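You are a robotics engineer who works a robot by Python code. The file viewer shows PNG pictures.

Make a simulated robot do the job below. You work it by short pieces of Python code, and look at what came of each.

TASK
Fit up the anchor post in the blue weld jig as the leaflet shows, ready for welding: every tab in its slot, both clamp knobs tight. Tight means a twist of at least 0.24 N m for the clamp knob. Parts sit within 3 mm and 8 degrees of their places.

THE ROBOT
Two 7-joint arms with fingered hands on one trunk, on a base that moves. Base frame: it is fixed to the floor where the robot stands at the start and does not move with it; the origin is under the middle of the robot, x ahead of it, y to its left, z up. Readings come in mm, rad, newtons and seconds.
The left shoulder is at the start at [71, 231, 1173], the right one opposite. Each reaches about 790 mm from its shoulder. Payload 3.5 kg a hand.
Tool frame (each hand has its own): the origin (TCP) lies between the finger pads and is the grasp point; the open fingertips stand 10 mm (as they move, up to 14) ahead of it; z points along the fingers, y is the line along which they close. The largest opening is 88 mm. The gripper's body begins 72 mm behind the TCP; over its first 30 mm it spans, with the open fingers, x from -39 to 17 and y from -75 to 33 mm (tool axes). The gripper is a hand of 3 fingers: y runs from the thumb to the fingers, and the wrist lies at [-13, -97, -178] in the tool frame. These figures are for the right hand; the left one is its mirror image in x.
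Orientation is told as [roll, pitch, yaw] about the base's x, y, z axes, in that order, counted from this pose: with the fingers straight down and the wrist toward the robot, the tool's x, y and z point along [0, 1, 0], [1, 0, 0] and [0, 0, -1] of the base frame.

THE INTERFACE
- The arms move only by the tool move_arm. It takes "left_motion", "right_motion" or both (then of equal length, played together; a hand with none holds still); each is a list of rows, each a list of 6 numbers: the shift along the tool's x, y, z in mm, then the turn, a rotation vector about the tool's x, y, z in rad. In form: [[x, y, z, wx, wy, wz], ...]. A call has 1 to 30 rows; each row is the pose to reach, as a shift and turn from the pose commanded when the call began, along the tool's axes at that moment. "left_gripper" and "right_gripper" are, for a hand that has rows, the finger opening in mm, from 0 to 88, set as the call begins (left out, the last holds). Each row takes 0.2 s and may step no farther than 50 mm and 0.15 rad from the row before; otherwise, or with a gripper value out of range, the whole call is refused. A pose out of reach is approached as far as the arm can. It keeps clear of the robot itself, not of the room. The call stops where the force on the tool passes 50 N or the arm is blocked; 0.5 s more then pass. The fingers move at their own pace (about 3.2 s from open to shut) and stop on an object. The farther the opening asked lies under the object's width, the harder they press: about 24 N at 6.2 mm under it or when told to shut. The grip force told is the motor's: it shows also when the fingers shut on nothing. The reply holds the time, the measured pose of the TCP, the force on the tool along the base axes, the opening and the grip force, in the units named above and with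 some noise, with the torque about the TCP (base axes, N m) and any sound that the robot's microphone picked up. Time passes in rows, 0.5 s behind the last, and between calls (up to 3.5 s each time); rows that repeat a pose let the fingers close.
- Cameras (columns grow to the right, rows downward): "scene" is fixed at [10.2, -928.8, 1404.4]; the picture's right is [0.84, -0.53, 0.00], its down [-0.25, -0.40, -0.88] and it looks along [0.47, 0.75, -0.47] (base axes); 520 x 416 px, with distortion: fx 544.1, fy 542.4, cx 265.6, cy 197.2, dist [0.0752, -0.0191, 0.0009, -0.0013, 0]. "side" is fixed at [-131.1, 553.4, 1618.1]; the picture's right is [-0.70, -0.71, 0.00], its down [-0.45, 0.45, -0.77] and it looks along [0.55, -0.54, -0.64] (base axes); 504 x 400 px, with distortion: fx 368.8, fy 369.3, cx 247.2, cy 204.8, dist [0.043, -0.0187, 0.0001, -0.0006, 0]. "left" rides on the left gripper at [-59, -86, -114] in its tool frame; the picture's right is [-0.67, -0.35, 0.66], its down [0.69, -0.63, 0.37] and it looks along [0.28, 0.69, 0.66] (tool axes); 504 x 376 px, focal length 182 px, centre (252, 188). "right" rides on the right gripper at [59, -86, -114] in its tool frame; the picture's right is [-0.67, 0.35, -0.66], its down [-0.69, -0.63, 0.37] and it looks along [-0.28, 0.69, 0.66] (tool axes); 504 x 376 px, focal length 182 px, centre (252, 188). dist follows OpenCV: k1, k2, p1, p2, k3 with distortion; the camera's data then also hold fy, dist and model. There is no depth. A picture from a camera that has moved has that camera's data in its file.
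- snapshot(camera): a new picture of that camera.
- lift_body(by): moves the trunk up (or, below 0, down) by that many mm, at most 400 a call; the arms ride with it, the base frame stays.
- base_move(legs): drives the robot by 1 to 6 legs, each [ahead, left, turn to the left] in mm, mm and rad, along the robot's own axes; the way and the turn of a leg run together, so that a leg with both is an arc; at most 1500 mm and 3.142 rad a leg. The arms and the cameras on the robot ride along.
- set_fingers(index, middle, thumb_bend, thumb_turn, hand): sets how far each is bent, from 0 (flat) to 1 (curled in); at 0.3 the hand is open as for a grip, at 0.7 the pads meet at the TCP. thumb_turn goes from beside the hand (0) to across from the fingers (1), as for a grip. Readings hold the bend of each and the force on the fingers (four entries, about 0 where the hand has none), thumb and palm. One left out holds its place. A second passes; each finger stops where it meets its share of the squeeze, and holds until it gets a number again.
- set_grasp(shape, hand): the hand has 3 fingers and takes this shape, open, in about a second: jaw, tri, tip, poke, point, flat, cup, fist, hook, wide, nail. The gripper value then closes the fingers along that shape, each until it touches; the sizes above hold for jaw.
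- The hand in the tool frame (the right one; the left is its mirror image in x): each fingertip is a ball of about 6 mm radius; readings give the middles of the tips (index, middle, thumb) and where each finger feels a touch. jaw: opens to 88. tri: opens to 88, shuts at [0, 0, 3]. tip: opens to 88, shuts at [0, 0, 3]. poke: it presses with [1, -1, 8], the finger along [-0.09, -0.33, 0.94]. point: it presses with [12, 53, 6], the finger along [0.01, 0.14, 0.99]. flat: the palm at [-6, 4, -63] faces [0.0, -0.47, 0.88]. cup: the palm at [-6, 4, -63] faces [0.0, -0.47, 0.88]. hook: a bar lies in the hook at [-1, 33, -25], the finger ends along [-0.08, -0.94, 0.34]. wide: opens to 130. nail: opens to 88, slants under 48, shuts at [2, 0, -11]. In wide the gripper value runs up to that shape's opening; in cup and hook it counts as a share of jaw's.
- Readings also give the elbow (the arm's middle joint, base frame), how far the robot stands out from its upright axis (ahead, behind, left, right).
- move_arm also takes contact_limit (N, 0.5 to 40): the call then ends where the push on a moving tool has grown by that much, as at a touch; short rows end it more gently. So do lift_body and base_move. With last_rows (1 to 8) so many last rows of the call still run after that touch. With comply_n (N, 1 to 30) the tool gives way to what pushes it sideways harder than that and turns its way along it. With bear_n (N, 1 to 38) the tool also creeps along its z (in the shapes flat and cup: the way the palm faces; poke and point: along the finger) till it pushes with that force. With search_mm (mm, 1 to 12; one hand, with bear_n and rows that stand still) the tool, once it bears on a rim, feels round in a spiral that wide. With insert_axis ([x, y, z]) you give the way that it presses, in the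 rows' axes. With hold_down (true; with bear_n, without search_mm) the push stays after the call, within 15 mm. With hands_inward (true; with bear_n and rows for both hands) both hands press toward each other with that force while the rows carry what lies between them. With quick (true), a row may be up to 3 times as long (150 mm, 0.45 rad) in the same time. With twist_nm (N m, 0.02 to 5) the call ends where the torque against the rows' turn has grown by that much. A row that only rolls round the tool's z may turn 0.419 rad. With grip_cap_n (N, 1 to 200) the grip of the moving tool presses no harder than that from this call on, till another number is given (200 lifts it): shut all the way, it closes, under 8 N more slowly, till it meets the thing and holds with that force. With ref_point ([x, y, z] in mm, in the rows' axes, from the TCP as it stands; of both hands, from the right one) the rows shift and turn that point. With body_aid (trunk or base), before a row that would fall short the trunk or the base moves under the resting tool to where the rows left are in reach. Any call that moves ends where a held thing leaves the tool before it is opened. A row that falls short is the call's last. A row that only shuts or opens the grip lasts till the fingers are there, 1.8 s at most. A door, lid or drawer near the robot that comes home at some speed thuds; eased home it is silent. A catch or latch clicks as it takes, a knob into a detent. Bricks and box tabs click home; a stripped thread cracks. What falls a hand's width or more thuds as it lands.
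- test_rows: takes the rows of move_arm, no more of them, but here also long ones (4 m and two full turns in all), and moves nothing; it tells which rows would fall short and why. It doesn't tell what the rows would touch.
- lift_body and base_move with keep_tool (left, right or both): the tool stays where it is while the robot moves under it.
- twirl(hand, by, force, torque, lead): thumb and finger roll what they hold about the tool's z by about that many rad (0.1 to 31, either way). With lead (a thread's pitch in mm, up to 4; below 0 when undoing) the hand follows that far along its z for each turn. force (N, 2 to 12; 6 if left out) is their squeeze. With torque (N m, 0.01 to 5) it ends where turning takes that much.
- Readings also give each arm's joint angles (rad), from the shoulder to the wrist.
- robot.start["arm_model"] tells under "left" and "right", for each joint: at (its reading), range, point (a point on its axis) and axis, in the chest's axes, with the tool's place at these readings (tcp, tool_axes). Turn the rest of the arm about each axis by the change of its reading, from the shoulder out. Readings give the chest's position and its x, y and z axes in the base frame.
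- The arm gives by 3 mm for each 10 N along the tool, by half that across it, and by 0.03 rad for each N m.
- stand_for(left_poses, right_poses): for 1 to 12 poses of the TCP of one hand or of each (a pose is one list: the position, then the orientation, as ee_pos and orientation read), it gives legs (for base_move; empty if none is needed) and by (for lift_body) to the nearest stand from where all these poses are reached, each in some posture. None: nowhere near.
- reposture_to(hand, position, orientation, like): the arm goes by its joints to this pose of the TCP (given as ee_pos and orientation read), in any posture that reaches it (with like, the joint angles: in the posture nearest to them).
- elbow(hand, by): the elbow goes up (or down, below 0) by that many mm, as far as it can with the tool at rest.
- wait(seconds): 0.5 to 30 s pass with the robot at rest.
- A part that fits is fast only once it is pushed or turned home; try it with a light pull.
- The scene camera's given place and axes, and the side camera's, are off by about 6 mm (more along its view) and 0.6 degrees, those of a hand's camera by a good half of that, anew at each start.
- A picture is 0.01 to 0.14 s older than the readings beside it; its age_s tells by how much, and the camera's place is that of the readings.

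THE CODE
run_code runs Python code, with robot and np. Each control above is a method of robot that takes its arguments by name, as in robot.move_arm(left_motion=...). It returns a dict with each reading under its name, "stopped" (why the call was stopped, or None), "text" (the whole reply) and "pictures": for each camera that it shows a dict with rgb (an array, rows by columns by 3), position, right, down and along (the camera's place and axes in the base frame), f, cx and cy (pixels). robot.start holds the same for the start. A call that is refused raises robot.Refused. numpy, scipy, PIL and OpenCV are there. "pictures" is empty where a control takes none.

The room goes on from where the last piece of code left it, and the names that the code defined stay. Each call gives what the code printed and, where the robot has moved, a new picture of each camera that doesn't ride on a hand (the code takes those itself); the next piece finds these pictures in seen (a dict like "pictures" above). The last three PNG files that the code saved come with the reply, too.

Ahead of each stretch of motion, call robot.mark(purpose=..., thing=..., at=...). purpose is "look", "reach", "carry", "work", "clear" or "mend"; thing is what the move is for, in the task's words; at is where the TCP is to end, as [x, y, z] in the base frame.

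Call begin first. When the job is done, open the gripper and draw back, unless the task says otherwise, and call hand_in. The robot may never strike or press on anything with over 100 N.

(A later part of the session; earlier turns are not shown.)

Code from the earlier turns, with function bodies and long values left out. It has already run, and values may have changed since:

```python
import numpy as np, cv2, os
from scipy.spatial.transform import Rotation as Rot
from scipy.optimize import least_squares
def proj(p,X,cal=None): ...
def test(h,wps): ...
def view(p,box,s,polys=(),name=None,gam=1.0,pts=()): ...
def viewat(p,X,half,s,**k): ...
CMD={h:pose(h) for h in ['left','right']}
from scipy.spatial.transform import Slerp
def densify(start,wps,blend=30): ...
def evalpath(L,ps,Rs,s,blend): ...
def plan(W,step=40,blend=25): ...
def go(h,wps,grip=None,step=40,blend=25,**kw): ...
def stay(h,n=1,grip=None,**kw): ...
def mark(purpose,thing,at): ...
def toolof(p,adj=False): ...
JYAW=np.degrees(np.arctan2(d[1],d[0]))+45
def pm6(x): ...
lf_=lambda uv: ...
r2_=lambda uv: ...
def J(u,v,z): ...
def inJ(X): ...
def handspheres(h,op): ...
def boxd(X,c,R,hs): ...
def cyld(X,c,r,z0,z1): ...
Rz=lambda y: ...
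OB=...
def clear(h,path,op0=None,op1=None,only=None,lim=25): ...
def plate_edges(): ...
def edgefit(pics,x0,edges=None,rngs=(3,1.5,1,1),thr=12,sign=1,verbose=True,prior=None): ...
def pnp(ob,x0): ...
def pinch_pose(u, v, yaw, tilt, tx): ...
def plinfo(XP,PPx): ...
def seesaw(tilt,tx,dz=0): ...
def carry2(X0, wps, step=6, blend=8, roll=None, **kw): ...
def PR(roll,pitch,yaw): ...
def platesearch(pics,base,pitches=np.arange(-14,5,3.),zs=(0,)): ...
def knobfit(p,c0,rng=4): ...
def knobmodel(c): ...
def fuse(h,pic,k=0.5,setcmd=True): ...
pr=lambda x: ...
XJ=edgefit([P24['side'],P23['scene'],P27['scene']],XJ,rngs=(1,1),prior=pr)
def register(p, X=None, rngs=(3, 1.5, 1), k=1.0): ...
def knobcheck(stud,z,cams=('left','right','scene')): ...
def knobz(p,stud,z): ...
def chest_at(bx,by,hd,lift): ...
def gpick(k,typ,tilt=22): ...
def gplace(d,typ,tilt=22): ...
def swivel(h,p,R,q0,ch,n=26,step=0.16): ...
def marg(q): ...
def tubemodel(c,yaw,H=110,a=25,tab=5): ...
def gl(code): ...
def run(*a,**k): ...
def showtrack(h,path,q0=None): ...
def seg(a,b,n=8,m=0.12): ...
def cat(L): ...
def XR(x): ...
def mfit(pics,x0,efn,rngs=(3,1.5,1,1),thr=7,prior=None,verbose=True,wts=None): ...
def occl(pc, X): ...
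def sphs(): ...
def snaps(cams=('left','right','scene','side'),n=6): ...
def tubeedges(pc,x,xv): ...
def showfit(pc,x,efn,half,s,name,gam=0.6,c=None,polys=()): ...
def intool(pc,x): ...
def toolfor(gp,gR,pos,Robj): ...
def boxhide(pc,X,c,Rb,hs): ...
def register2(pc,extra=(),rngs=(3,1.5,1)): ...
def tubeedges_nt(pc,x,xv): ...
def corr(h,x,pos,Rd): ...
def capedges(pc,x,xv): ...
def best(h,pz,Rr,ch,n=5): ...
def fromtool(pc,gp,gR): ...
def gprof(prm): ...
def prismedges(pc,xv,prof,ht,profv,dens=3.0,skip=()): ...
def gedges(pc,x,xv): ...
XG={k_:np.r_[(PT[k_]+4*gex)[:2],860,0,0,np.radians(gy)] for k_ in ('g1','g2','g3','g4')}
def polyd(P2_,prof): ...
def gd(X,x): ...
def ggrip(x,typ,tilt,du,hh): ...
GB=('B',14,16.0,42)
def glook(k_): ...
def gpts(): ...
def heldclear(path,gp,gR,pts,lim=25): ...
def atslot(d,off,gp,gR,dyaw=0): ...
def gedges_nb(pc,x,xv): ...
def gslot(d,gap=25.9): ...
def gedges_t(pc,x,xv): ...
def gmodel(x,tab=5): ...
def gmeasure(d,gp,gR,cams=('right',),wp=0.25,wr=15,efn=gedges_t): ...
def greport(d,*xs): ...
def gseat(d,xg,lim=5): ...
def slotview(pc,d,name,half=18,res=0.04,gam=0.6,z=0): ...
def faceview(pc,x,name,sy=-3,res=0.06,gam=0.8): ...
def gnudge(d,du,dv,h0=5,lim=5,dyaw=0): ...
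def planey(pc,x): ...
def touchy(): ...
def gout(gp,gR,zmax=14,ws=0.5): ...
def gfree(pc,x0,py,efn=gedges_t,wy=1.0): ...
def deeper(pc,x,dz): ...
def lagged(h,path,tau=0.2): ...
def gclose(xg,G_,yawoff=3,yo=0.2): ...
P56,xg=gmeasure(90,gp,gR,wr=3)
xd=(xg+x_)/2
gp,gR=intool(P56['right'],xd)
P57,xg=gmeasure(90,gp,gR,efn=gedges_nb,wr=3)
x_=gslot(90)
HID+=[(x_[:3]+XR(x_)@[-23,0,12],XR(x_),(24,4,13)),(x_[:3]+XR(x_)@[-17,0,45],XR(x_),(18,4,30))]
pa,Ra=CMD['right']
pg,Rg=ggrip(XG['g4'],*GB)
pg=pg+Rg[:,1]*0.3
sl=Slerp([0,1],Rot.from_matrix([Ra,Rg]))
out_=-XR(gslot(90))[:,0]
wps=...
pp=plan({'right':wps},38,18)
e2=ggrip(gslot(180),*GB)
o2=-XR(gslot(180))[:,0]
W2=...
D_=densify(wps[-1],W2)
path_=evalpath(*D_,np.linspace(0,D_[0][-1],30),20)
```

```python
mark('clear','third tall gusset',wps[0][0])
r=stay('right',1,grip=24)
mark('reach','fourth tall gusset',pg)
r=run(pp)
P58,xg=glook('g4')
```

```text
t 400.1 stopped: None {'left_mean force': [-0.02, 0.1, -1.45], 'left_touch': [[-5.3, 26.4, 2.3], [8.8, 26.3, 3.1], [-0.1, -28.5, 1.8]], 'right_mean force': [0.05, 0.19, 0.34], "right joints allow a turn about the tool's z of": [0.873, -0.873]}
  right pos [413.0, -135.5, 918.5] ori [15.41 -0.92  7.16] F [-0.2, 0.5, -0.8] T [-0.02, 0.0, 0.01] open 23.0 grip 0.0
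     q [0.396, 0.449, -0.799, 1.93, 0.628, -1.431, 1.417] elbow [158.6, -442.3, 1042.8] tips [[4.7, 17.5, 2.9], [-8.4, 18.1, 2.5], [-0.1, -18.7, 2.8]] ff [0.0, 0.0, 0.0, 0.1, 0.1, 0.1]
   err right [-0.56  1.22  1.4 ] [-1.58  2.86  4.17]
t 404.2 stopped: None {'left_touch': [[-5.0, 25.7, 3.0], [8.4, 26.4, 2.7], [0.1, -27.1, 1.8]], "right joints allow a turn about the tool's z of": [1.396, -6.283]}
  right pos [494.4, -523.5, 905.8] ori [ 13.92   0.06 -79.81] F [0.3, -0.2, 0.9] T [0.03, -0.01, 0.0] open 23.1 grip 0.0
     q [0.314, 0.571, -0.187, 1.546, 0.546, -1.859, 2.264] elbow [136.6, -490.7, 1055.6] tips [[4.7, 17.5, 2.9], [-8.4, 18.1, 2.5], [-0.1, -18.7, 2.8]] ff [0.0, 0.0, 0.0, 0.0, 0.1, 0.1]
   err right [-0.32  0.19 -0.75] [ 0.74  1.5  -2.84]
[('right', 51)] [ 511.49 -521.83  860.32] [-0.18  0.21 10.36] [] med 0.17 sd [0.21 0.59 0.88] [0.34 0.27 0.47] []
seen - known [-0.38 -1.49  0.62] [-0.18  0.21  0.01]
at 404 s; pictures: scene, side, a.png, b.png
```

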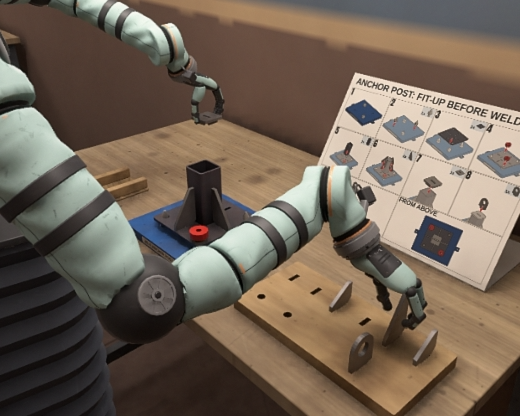

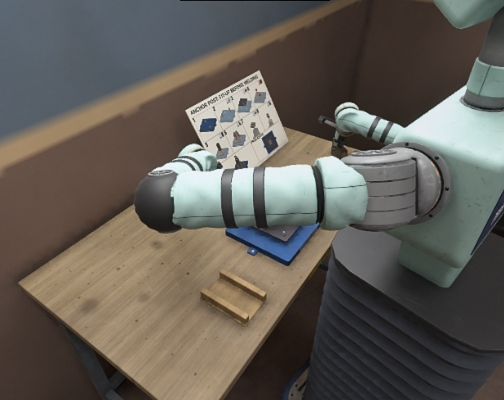

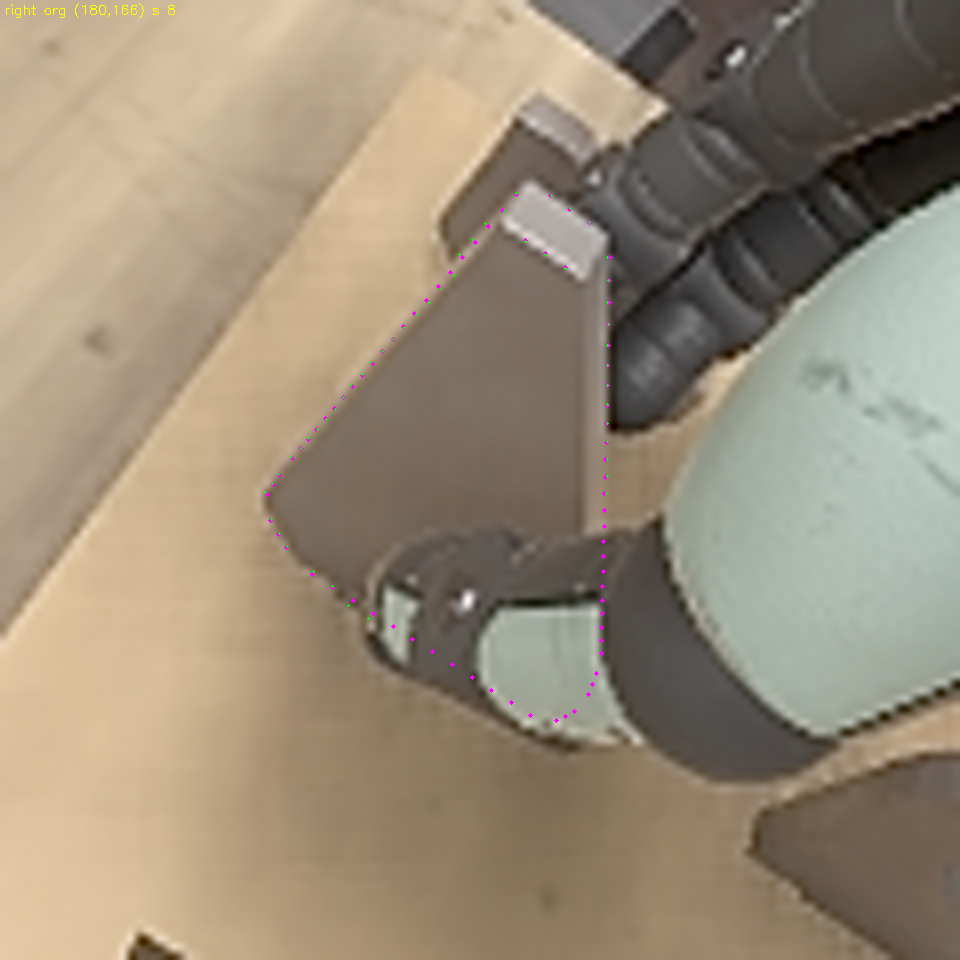

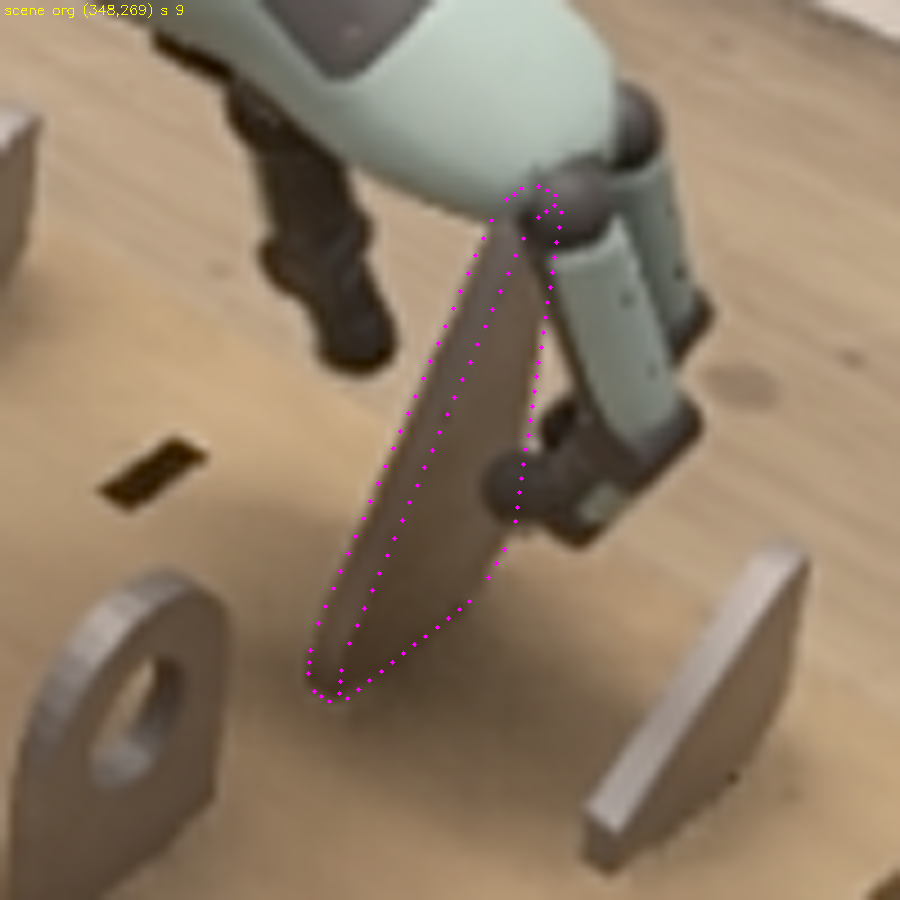

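```python
P59,xg,gp,gR,r=gclose(0.75*xg+0.25*XG['g4'],GB,yawoff=0.5,yo=0.4)
OB.pop('g4',None)
pa,Ra=CMD['right']
e0=atslot(180,(-32,28,48),gp,gR,-5); e1=atslot(180,(-14,0,32),gp,gR); e2=atslot(180,(-4.5,0,12),gp,gR)
wps=[(pa+[0,0,40],Ra),(pa+[-3,14,72],Rz(4)@Ra),(np.array([490,-320,985.]),Rz(90)@Ra),e0,e1,e2]
pp=plan({'right':wps},42,16)
print(len(pp['right']),[np.round(x[0]-pa) for x in pp['right'][:3]])
clear('right',pp['right'],0,0,lim=30); heldclear(pp['right'],gp,gR,gpts(),30); heldclear(lagged('right',pp['right']),gp,gR,gpts(),30)
print(max(Rot.from_matrix(a_[1].T@b_[1]).magnitude() for a_,b_ in zip(pp['right'][:-1],pp['right'][1:])))
run(pp,dry=True)
```

```text
t 405.7 stopped: None {'left_mean force': [-0.24, 0.15, -1.65], 'left_touch': [[-5.1, 25.7, 3.5], [8.1, 26.2, 3.5], [0.7, -27.3, 1.3]], 'right_mean force': [-0.2, -0.38, 0.71], 'right_touch': [[5.8, 3.0, 3.3], [-9.0, 4.0, 3.0], [0.5, -2.3, 3.4]], "right joints allow a turn about the tool's z of": [1.396, -3.491]}
  right pos [495.5, -524.9, 901.2] ori [ 13.81  -0.06 -79.3 ] F [0.9, 0.6, 1.0] T [-0.02, 0.03, -0.03] open 0.0 grip 24.0
     q [0.316, 0.574, -0.195, 1.529, 0.539, -1.829, 2.251] elbow [139.9, -489.2, 1059.0] tips [[6.3, 6.1, 4.0], [-9.1, 7.6, 2.9], [-0.1, -5.3, 2.7]] ff [14.7, 8.3, 0.0, 0.0, 22.9, 0.0]
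   err right [-0.35 -0.2  -0.97] [-1.61  3.1  -1.7 ]
[[5.8, 3.0, 3.3], [-9.0, 4.0, 3.0], [0.5, -2.3, 3.4]]
[('right', 57)] [ 511.9  -520.61  860.5 ] [ 2.    0.32 12.62] [] med 0.15 sd [0.24 0.58 0.79] [0.44 0.23 1.27] []
TCP in gusset [-16.79   0.72  41.25] [2.01 0.13 1.86] plane y 0.5947932946832803
28 [array([ 0.,  0., 13.]), array([-0.,  2., 42.]), array([-3., 17., 71.])]
right {'tube': (10.6, 27, [5.0, 4.0, 3.0]), 'sh2': (27.7, 0, [-12.0, 20.0, -12.0])}
held {'table': (28.1, 0), 'jig': (24.0, 27), 'plate': (5.5, 27), 'tube': (5.4, 27), 'eye': (16.8, 1)}
held {'table': (15.8, 0), 'jig': (24.3, 122), 'pinB': (29.5, 98), 'plate': (5.8, 122), 'tube': (5.6, 122), 'eye': (15.5, 11)}
0.13510433923587267
28 rows every row is in reach
right fingertips at the last pose, as now bent (base frame): [[444.0, -82.0, 929.0], [459.0, -78.0, 926.0], [452.0, -93.0, 929.0]]
at 406 s; pictures: scene, side, c.png
```

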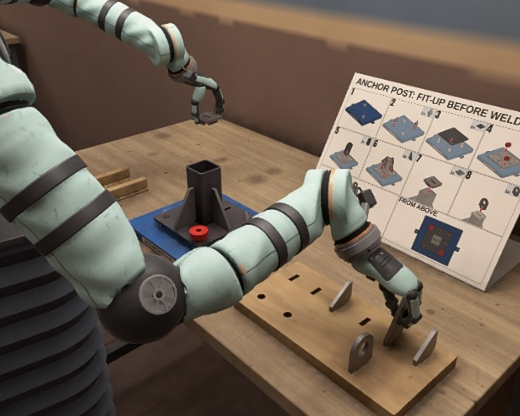

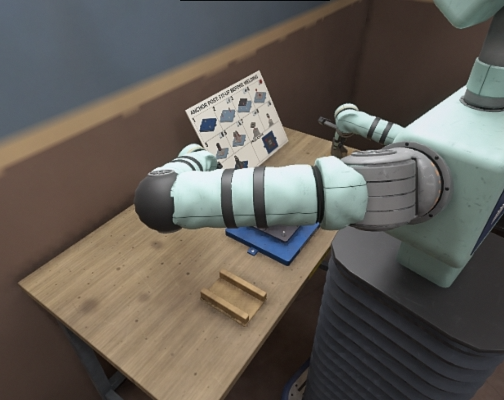

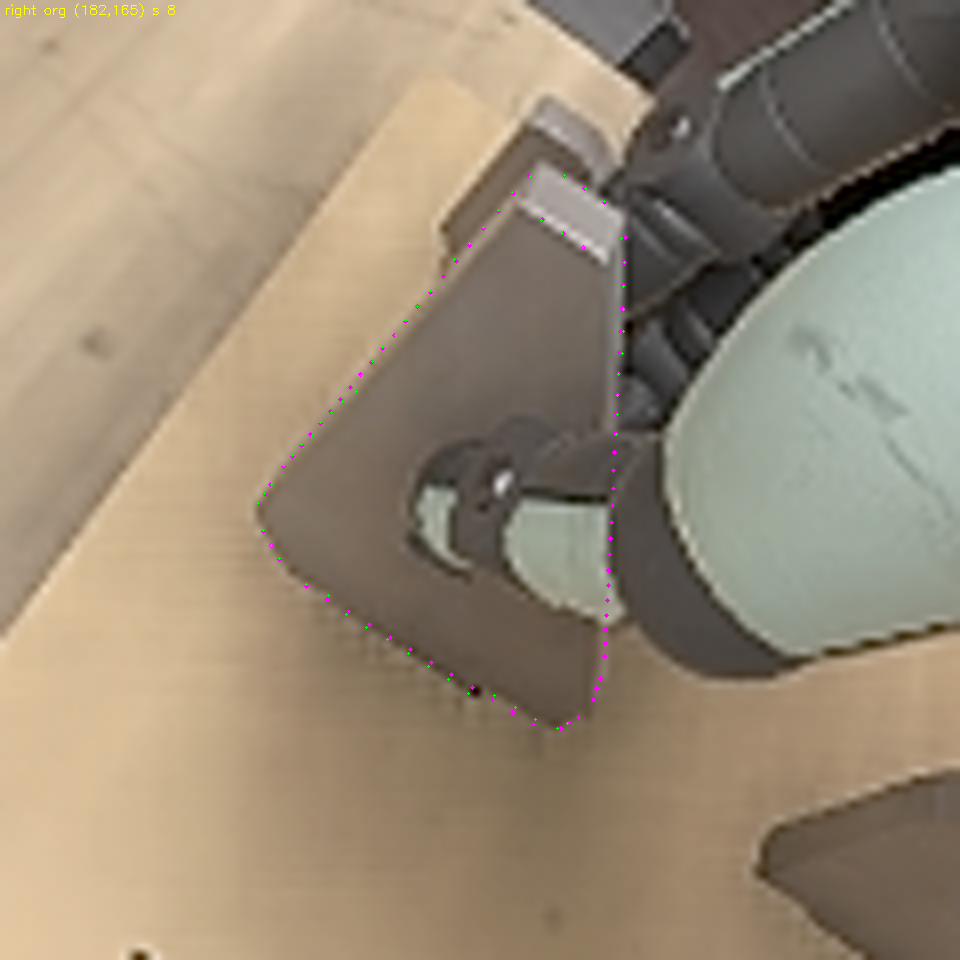

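```python
path=[(pa+[0,0,3],Ra),(pa+[0,0,9],Ra),(pa+[0,0,22],Ra)]+pp['right'][1:]
mark('carry','fourth tall gusset',atslot(180,(0,0,0),gp,gR)[0])
r=run({'right':path})
P60,xg=gmeasure(180,gp,gR,wr=3)
print(planey(P60['right'],xg),touchy())
slotview(P60['right'],180,'c.png',gam=1.0)
```

```text
t 412.9 stopped: None {'left_touch': [[-5.3, 25.9, 1.9], [8.5, 26.4, 3.1], [-0.1, -27.8, 2.0]], 'right_touch': [[3.5, 1.0, 2.5], [-9.7, 6.0, 3.8], [-4.4, -3.3, 2.2]], "right joints allow a turn about the tool's z of": [2.793, -0.349]}
  right pos [452.1, -86.4, 931.0] ori [14.21 -2.01 98.55] F [-0.9, 1.4, -1.3] T [-0.01, 0.04, -0.02] open 0.0 grip 23.8
     q [0.925, 0.223, -0.737, 0.974, 1.977, -1.684, -0.527] elbow [286.2, -341.9, 1126.5] tips [[5.3, 2.3, 3.8], [-7.8, 9.4, 4.5], [-5.2, -6.5, 2.6]] ff [15.4, 12.0, 0.1, 0.0, 27.4, 0.0]
   err right [ 0.1   0.37 -0.25] [-0.22  0.88  1.26]
register right 16 128 [ 0.95 -0.33 -1.43] [0.   0.01 0.  ]
[('right', 31)] [432.8  -93.83 898.02] [  -3.88   -1.88 -171.84] [] med 0.36 sd [0.26 1.68 1.59] [0.73 0.32 2.  ] []
tab - slot [-1.11  5.16 19.21] turn [-3.92 -1.81 -2.24]
tab - slot [-5.35  0.31 10.73] turn [-0.03  0.    0.06]
-6.054521782268075 0.1357142857142858
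at 413 s; pictures: scene, side, a.png, b.png, c.png
```

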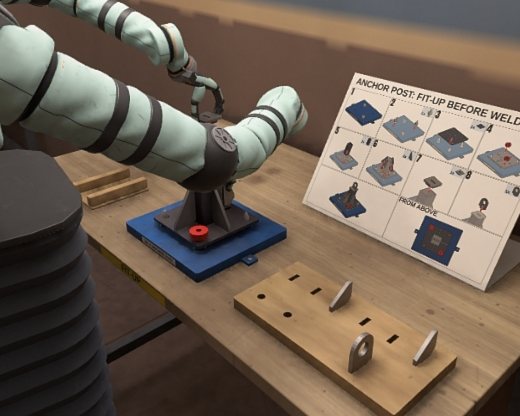

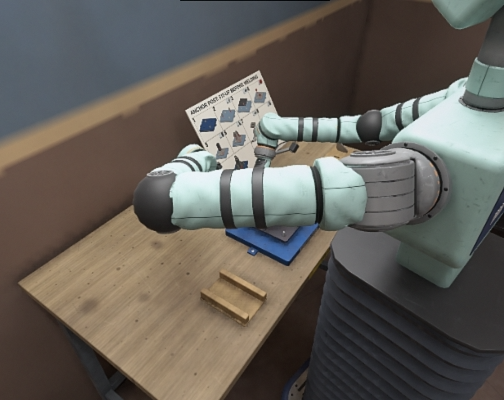

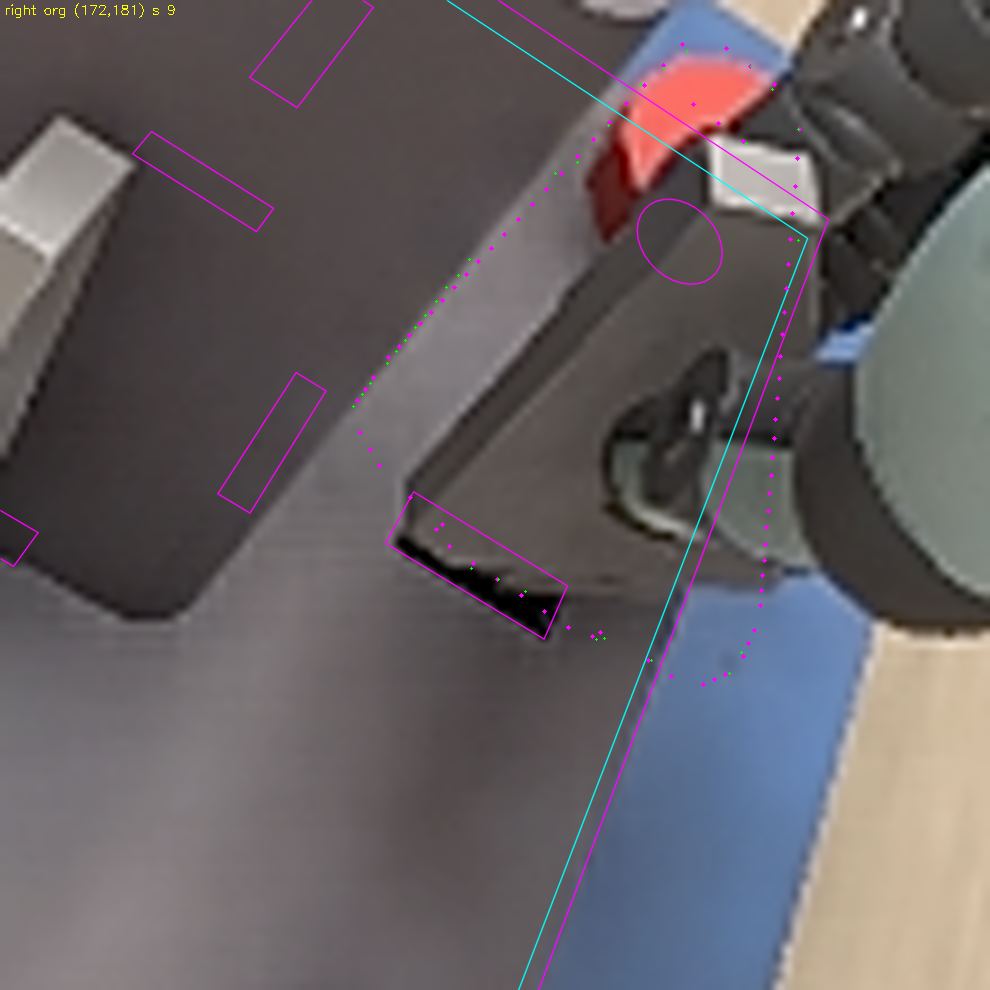

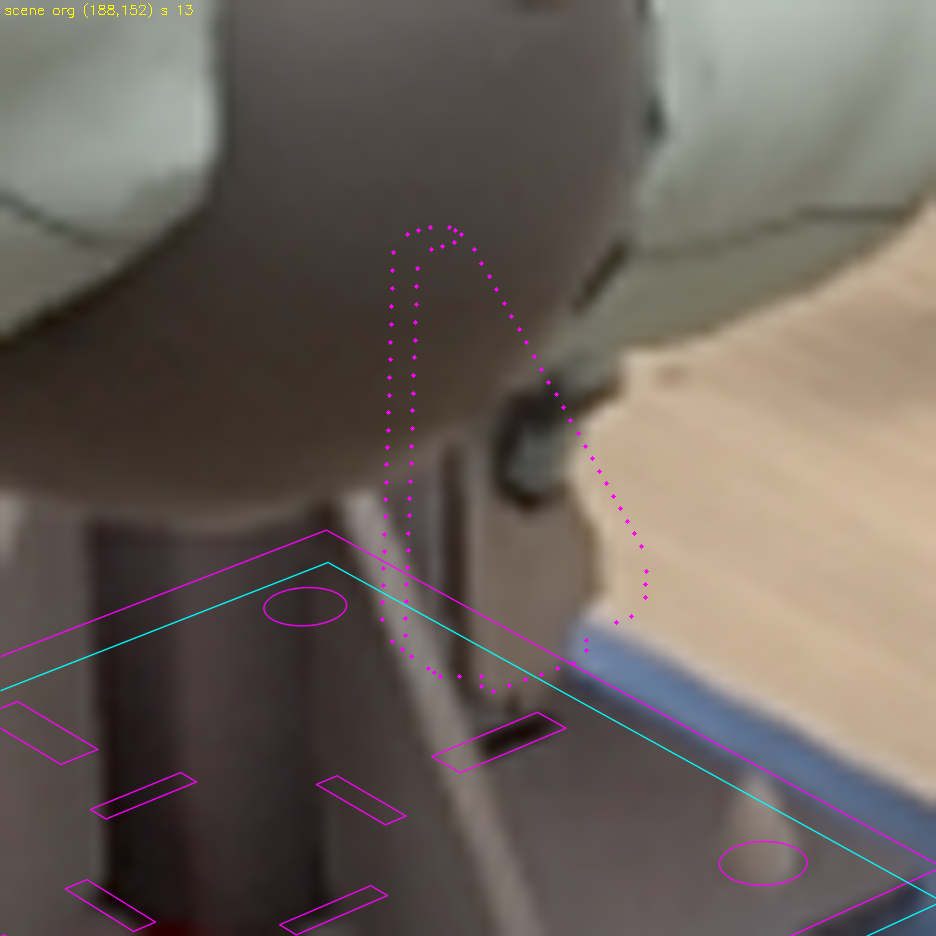

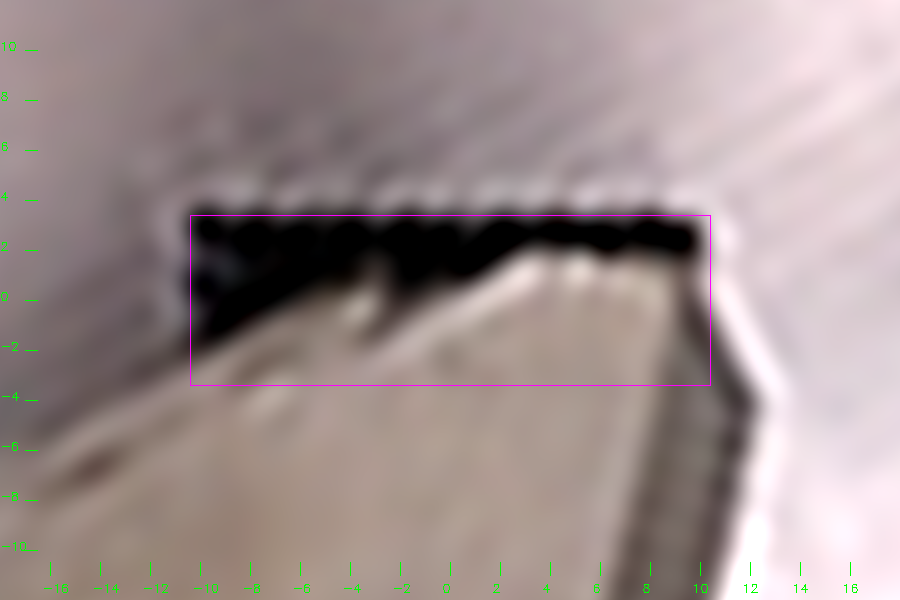

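```python
pc=P60['right']; a_,R_=toolof(pc,True)
pix=lambda x,y:np.array([172+x/9,181+y/9])
obs=[([0,3,75],pix(710,207)),([0,-3,75],pix(708,135)),([-9,-3,75],pix(812,152)),([-9,3,75],pix(822,228)),([0,-3,8],pix(406,484)),([0,3,8],pix(404,535)),([-46,3,0],pix(775,590))]
x0=fromtool(pc,gp,gR)
s_=least_squares(lambda x:np.r_[np.concatenate([proj(pc,XR(x)@np.array(q_,float)+x[:3])-u_ for q_,u_ in obs]),planey(pc,x)+1.3],x0)
print(s_.fun); greport(180,s_.x)
xg=mfit([pc],s_.x,gedges_t,rngs=(2,1.5,1,1),thr=5,prior=lambda x:np.r_[(planey(pc,x)+1.3)*0.5]); greport(180,xg)
gp,gR=intool(pc,xg); print('TCP in gusset',-gR.T@gp,'touch in gusset',(np.array(r['right_touch'])-gp)@gR,'tips',(np.array(r['right_fingertips'])-gp)@gR)
showfit(pc,xg,gedges_t,40,12,'a.png',0.7)
viewat(P60['scene'],xg[:3]+[20,0,15],30,15,polys=gmodel(xg,5),name='b.png',gam=0.7)
e2=atslot(180,(-3,0,11),gp,gR); e3=atslot(180,(0,0,0),gp,gR)
pp=plan({'right':[e2]},25,10); clear('right',pp['right']+[e3],0,0,lim=30); clear('right',[e3],24,24,lim=30); heldclear(pp['right'],gp,gR,gpts(),30); run(pp,dry=True)
```

```text
[ 0.41 -0.21 -0.28  0.06 -0.24  0.47 -0.14 -0.43  0.32 -0.46  0.5   0.22 -0.65 -0.02 -0.5 ]
tab - slot [-9.48 -3.53 10.47] turn [ 0.35  1.15 27.08]
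[('right', 47)] [444.14 -96.14 889.2 ] [   0.42    1.23 -143.67] [] med 0.14 sd [0.23 0.94 1.78] [0.54 0.69 1.11] []
tab - slot [-9.35 -2.42 11.74] turn [ 0.14  1.3  25.98]
TCP in gusset [-13.36  -1.92  40.51] touch in gusset [[-10.28  -4.74  39.07]
 [-23.63  -3.51  34.46]
 [-15.1    2.61  37.11]] tips [[ -9.05  -6.88  38.33]
 [-23.43  -7.47  34.4 ]
 [-14.21   5.73  36.41]]
right {'plate': (29.0, 9, [-10.0, 4.0, 3.0]), 'tube': (0.4, 9, [1.0, -14.0, -10.0]), 'gr': (23.2, 9, [-2.0, -25.0, -34.0])}
right {'st2': (25.1, 0, [5.0, 16.0, 3.0]), 'plate': (29.4, 0, [-9.0, 16.0, 3.0]), 'tube': (-2.7, 0, [-0.0, -22.0, -11.0]), 'gr': (20.0, 0, [-0.0, -22.0, -11.0])}
held {'jig': (23.0, 8), 'plate': (4.5, 8), 'tube': (3.9, 8)}
9 rows every row is in reach
right fingertips at the last pose, as now bent (base frame): [[442.0, -81.0, 928.0], [456.0, -78.0, 924.0], [449.0, -92.0, 926.0]]
at 413 s; pictures: scene, side, a.png, b.png
```

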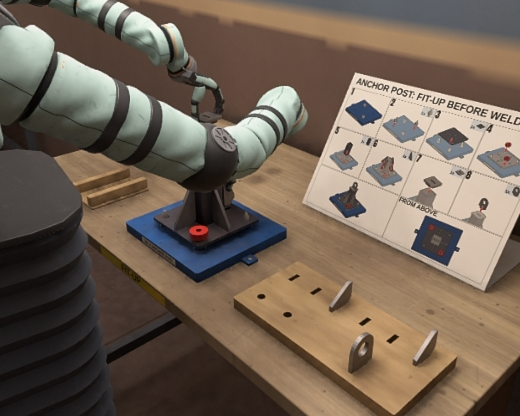

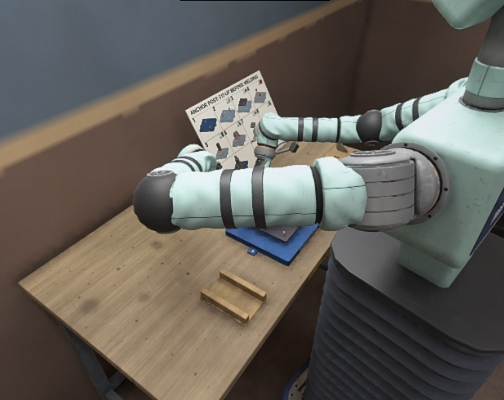

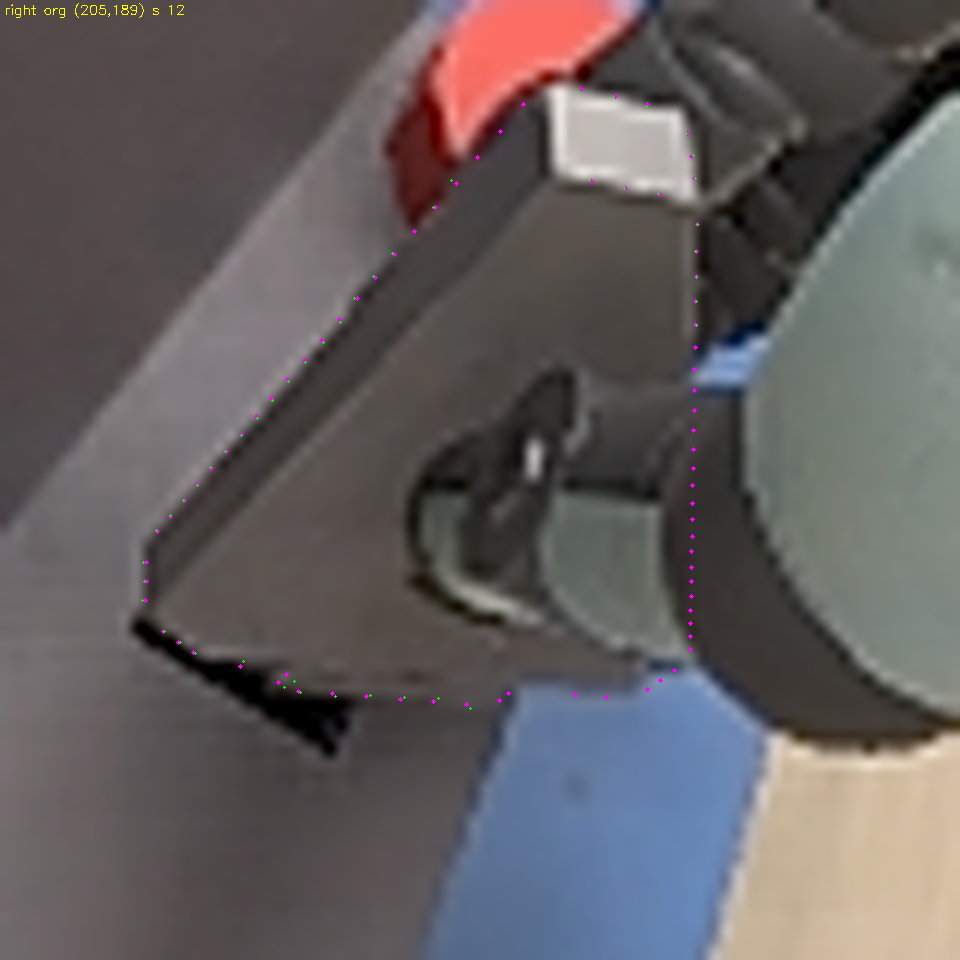

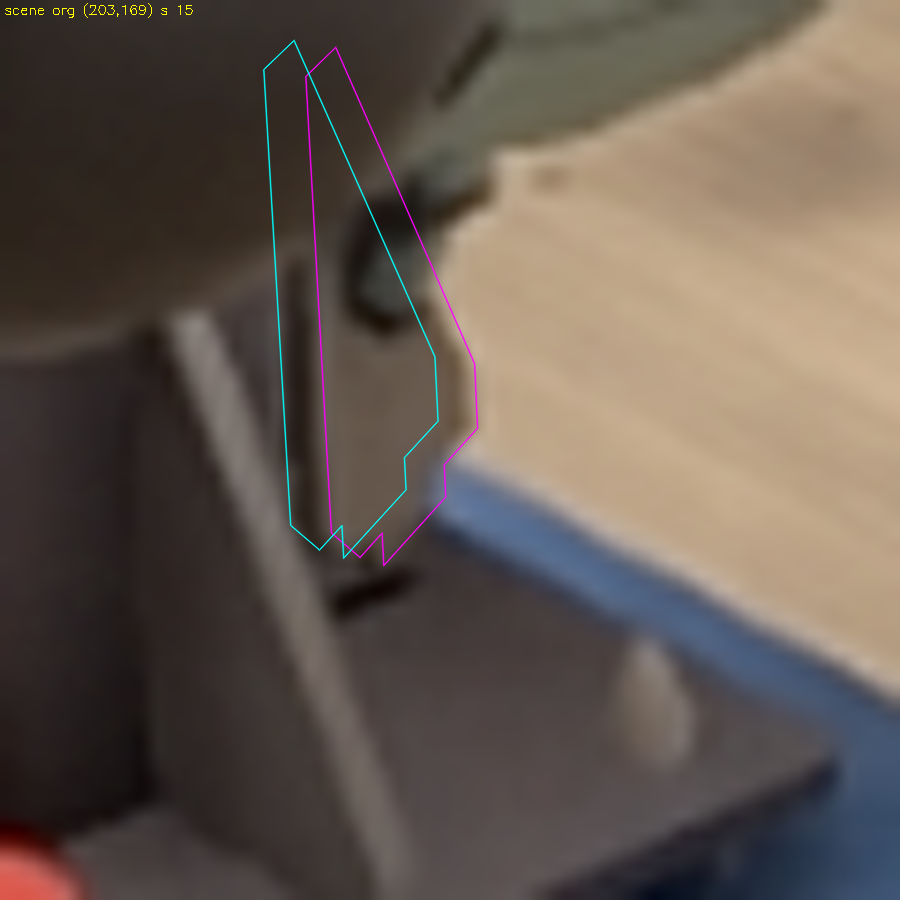

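```python
e2=atslot(180,(-3.5,0,11),gp,gR)
r=go('right',[e2],step=25,blend=10)
print(r['right_touch'])
P61,xg=gmeasure(180,gp,gR,wr=3)
print(planey(P61['right'],xg))
slotview(P61['right'],180,'c.png',gam=1.0)
```

```text
t 415.4 stopped: None {'left_touch': [[-4.9, 25.7, 3.7], [9.1, 26.6, 2.8], [-0.4, -28.0, 1.9]], 'right_touch': [[4.9, 4.8, 4.9], [-6.6, -2.8, 1.4], [6.0, -2.0, 3.1]], "right joints allow a turn about the tool's z of": [2.269, -0.873]}
  right pos [447.4, -85.9, 930.1] ori [15.58 -1.89 72.31] F [0.3, 0.5, -0.4] T [0.02, -0.04, 0.01] open 0.0 grip 23.4
     q [0.764, 0.34, -0.745, 1.319, 1.681, -1.368, -0.103] elbow [253.2, -389.3, 1094.5] tips [[4.1, 7.1, 4.7], [-8.3, 1.1, 0.8], [7.7, -3.9, 1.7]] ff [21.6, 4.7, 0.0, 0.0, 25.7, 0.1]
   err right [ 0.24 -0.93  0.6 ] [ 1.59  2.17 -3.57]
[[4.9, 4.8, 4.9], [-6.6, -2.8, 1.4], [6.0, -2.0, 3.1]]
register right 19 128 [ 0.77 -1.   -2.82] [-0.01 -0.02  0.03]
[('right', 18)] [436.1  -89.77 892.11] [   0.23    4.75 -165.07] [] med 0.22 sd [1.23 2.21 2.69] [2.02 0.65 5.08] []
tab - slot [-4.95 -1.19 16.19] turn [0.04 4.75 4.58]
tab - slot [-3.75  1.29  8.48] turn [-0.04 -0.12 -0.12]
-1.005351286140778
at 415 s; pictures: scene, side, a.png, b.png, c.png
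```

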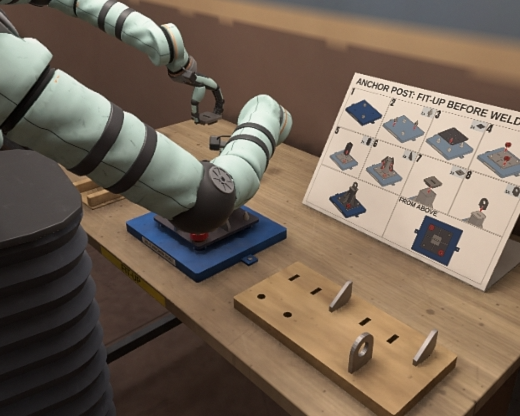

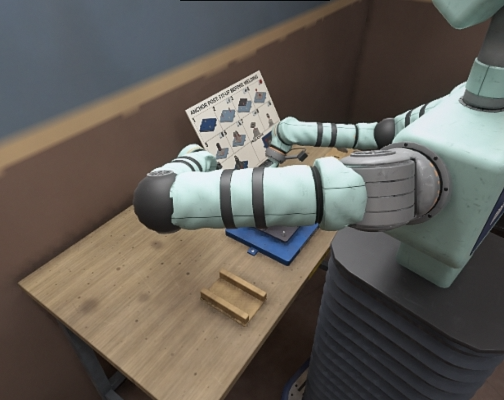

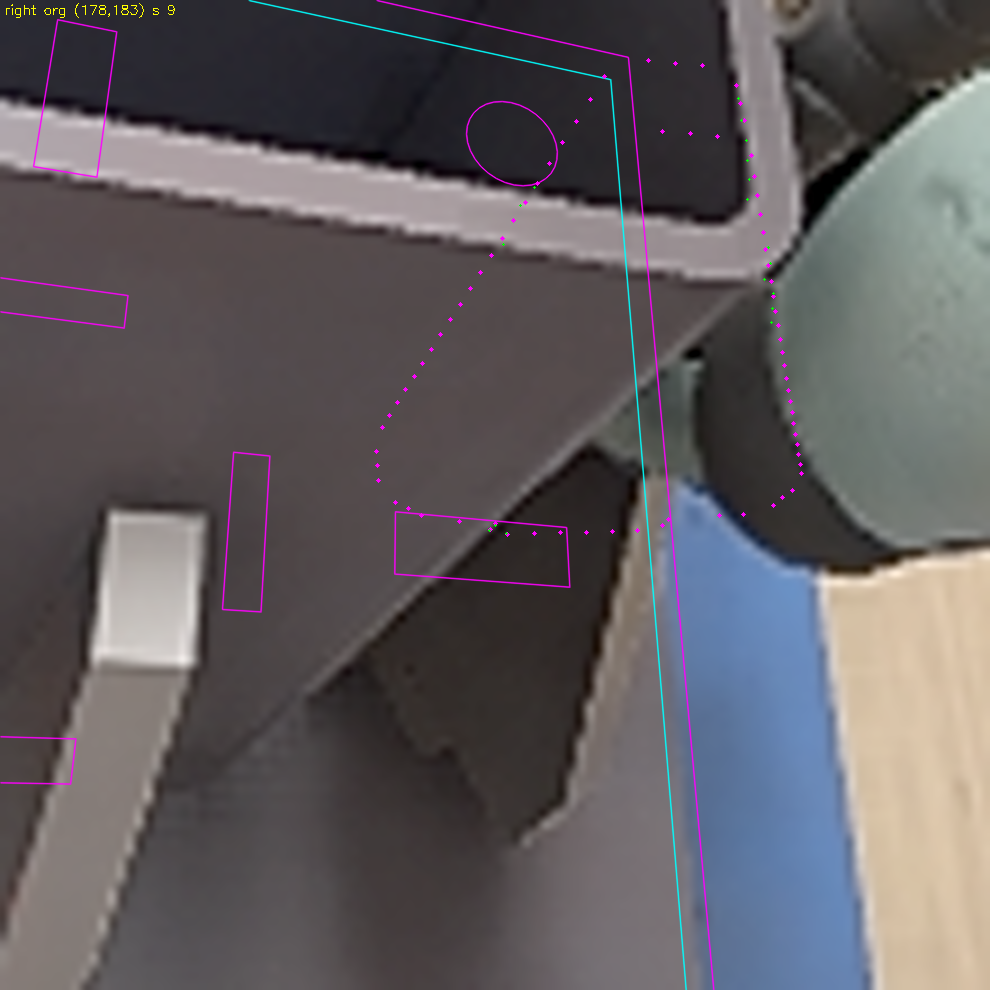

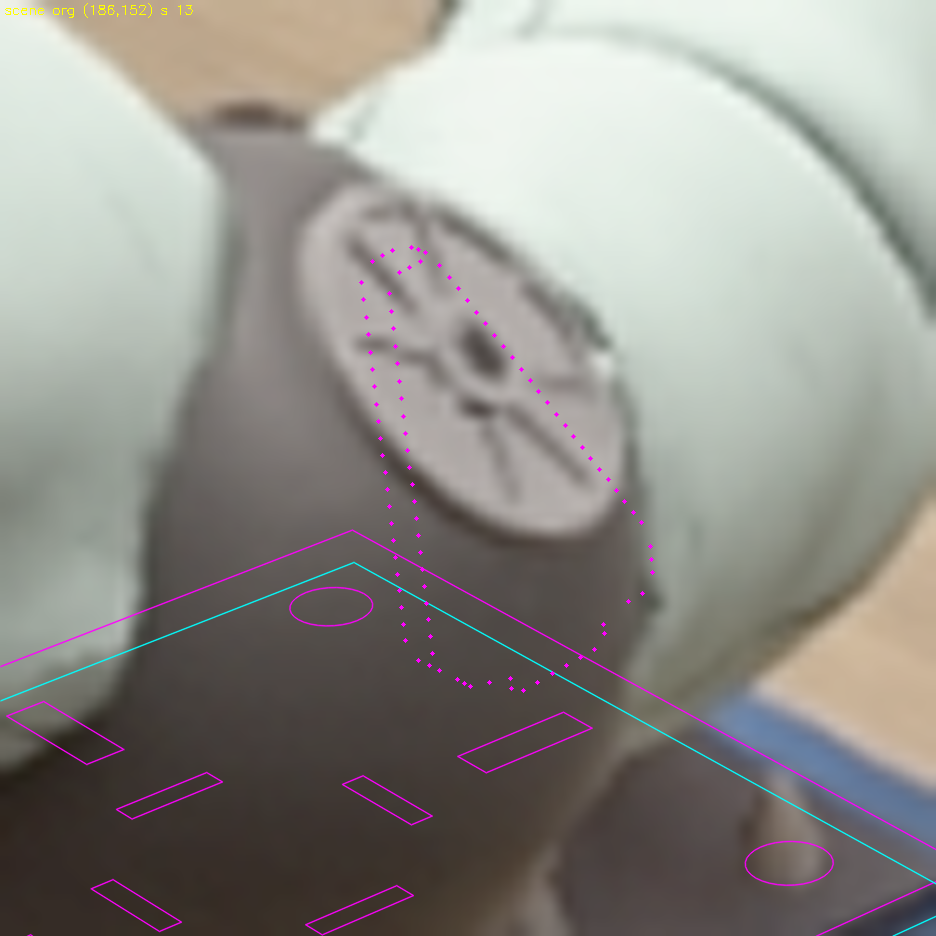

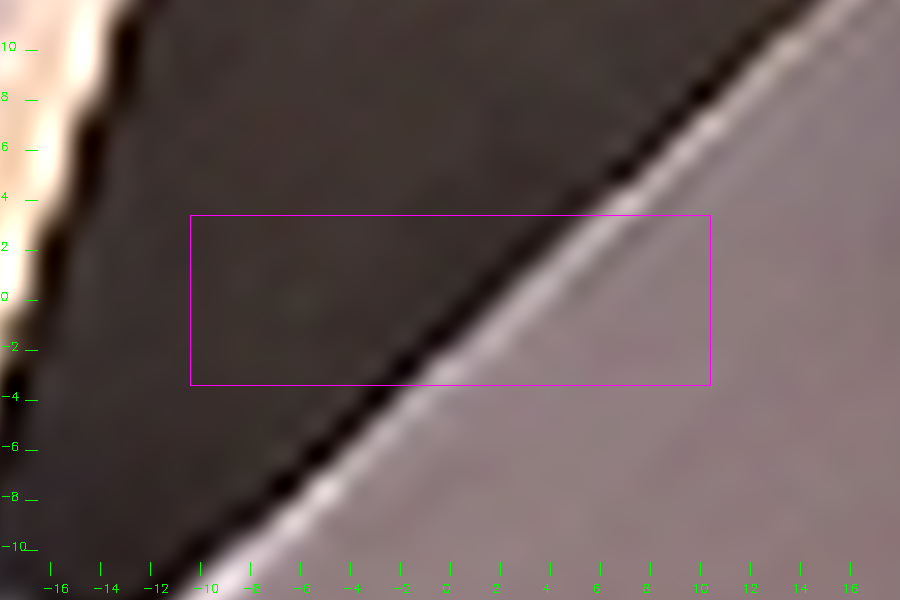

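```python
pc=P61['right']
def regtube(pc):
    xT=np.r_[XJ[:2],988,0,0,np.radians(JYAW)]
    x=mfit([pc],xT,tubeedges_nt,rngs=(5,3,1.5,1),prior=lambda x:np.r_[(x[:3]-xT[:3])*0.15,(x[3:]-xT[3:])*150])
    return x
x_=regtube(pc); print(x_[:3]-np.r_[XJ[:2],988])
x_=regtube(P60['right']); print(x_[:3]-np.r_[XJ[:2],988])
view(pc,(0,0,400,376),2.6,polys=pm6(XJ)+gmodel(gslot(0),0)+gmodel(gslot(90),0)+tubemodel(np.r_[XJ[:2],988],JYAW,tab=0),name='a.png',gam=0.7)
pix=lambda x,y:np.array([178+x/9,183+y/9])
obs=[([-46,3,0],pix(520,845)),([-46,3,10],pix(568,802)),([-35,3,0],pix(450,750)),([-35,3,-5],pix(427,757))]
tch=np.array(r['right_touch']); a_,R_=toolof(pc,True)
def f_(x):
    Y=((tch@R_.T+a_)-x[:3])@XR(x)
    l0=proj(pc,XR(x)@[-46,3,10.]+x[:3]); l1=proj(pc,XR(x)@[-9,3,75.]+x[:3]); d_=(l1-l0)/np.linalg.norm(l1-l0); w_=pix(642,480)-l0
    return np.r_[np.concatenate([proj(pc,XR(x)@np.array(q_,float)+x[:3])-u_ for q_,u_ in obs]),d_[0]*w_[1]-d_[1]*w_[0],(Y[:,1]-[-3,-3,3])*0.7,(Y[0,2]-39)*0.3,(Y[0,0]+13)*0.1]
x0=fromtool(pc,gp,gR); x0[5]-=np.radians(55)
s_=least_squares(f_,x0); print(s_.fun); greport(180,s_.x); xg=s_.x
print(((tch@R_.T+a_)-xg[:3])@XR(xg))
gp,gR=intool(pc,xg); heldclear([(a_,R_)],gp,gR,gpts(),30)
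viewat(pc,xg[:3]+[10,-10,15],55,9,polys=gmodel(xg,5),name='b.png',gam=0.6)
viewat(P61['side'],xg[:3]+[0,0,30],40,10,name='c.png',gam=0.6)
print(r['text'])
```

```text
[('right', 98)] [405.96 -95.02 984.68] [ 0.03 -0.07 10.4 ] [] med 0.11 sd [0.04 0.1  0.1 ] [0.09 0.09 0.14] []
[ 0.52 -0.48 -3.32]
[('right', 99)] [406.02 -93.79 986.4 ] [ 0.09 -0.02 10.54] [] med 0.09 sd [0.07 0.13 0.11] [0.09 0.09 0.23] []
[ 0.58  0.75 -1.6 ]
[-0.6  -0.11  0.14  0.    0.33 -0.76  0.17  0.81 -0.03 -0.29  0.11  0.04  0.21  0.34]
tab - slot [11.16 13.45  8.71] turn [ 13.01  -2.91 -57.35]
[[ -9.64  -3.41  39.7 ]
 [-23.82  -2.85  38.73]
 [-12.6    3.06  39.96]]
held {'jig': (19.6, 0), 'pinB': (17.0, 0), 'plate': (1.1, 0), 'tube': (-0.1, 0), 'gl': (28.7, 0)}
t: 415.4
left_ee_pos: [544.8, 162.5, 983.1]
left_orientation: [0.001, -0.001, 0.26]
left_force: [0.0, 0.4, -2.3]
left_torque: [0.01, 0.01, 0.01]
left_opening: 46.4
left_grasp_force: 14.3
left_shape: jaw
left_bend: [0.49, 0.48, 0.5, 1.0]
left_finger forces: [9.0, 4.5, 0.0, 0.0, 13.5, 0.1]
left_fingertips: [[-5.9, 28.7, 2.6], [9.0, 30.1, 3.2], [0.2, -31.7, 2.0]]
left_touch: [[-4.9, 25.7, 3.7], [9.1, 26.6, 2.8], [-0.4, -28.0, 1.9]]
left_joint angles: [1.194, 1.052, -1.475, 1.707, 1.068, -1.22, 1.843]
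left_elbow: [263.0, 341.3, 1273.5]
right_ee_pos: [447.4, -85.9, 930.1]
right_orientation: [0.272, -0.033, 1.262]
right_force: [0.3, 0.5, -0.4]
right_torque: [0.02, -0.04, 0.01]
right_opening: 0.0
right_grasp_force: 23.4
right_shape: jaw
right_bend: [0.68, 0.72, 0.73, 0.98]
right_finger forces: [21.6, 4.7, 0.0, 0.0, 25.7, 0.1]
right_fingertips: [[4.1, 7.1, 4.7], [-8.3, 1.1, 0.8], [7.7, -3.9, 1.7]]
right_touch: [[4.9, 4.8, 4.9], [-6.6, -2.8, 1.4], [6.0, -2.0, 3.1]]
right_joint angles: [0.764, 0.34, -0.745, 1.319, 1.681, -1.368, -0.103]
right_elbow: [253.2, -389.3, 1094.5]
right joints allow a turn about the tool's z of: [2.269, -0.873]
trunk travel left (down, up): [-368.0, 87.0]
robot x, y, heading: [0.8, -98.2, -0.001]
stands out: [596.0, 260.0, 512.0, 368.0]
chest position: [-15.6, -96.5, 1293.5]
chest axes: [[0.9997, 0.0002, -0.0247], [-0.0003, 1.0, -0.0008], [0.0247, 0.0008, 0.9997]]
at 415 s; pictures: a.png, b.png, c.png
```

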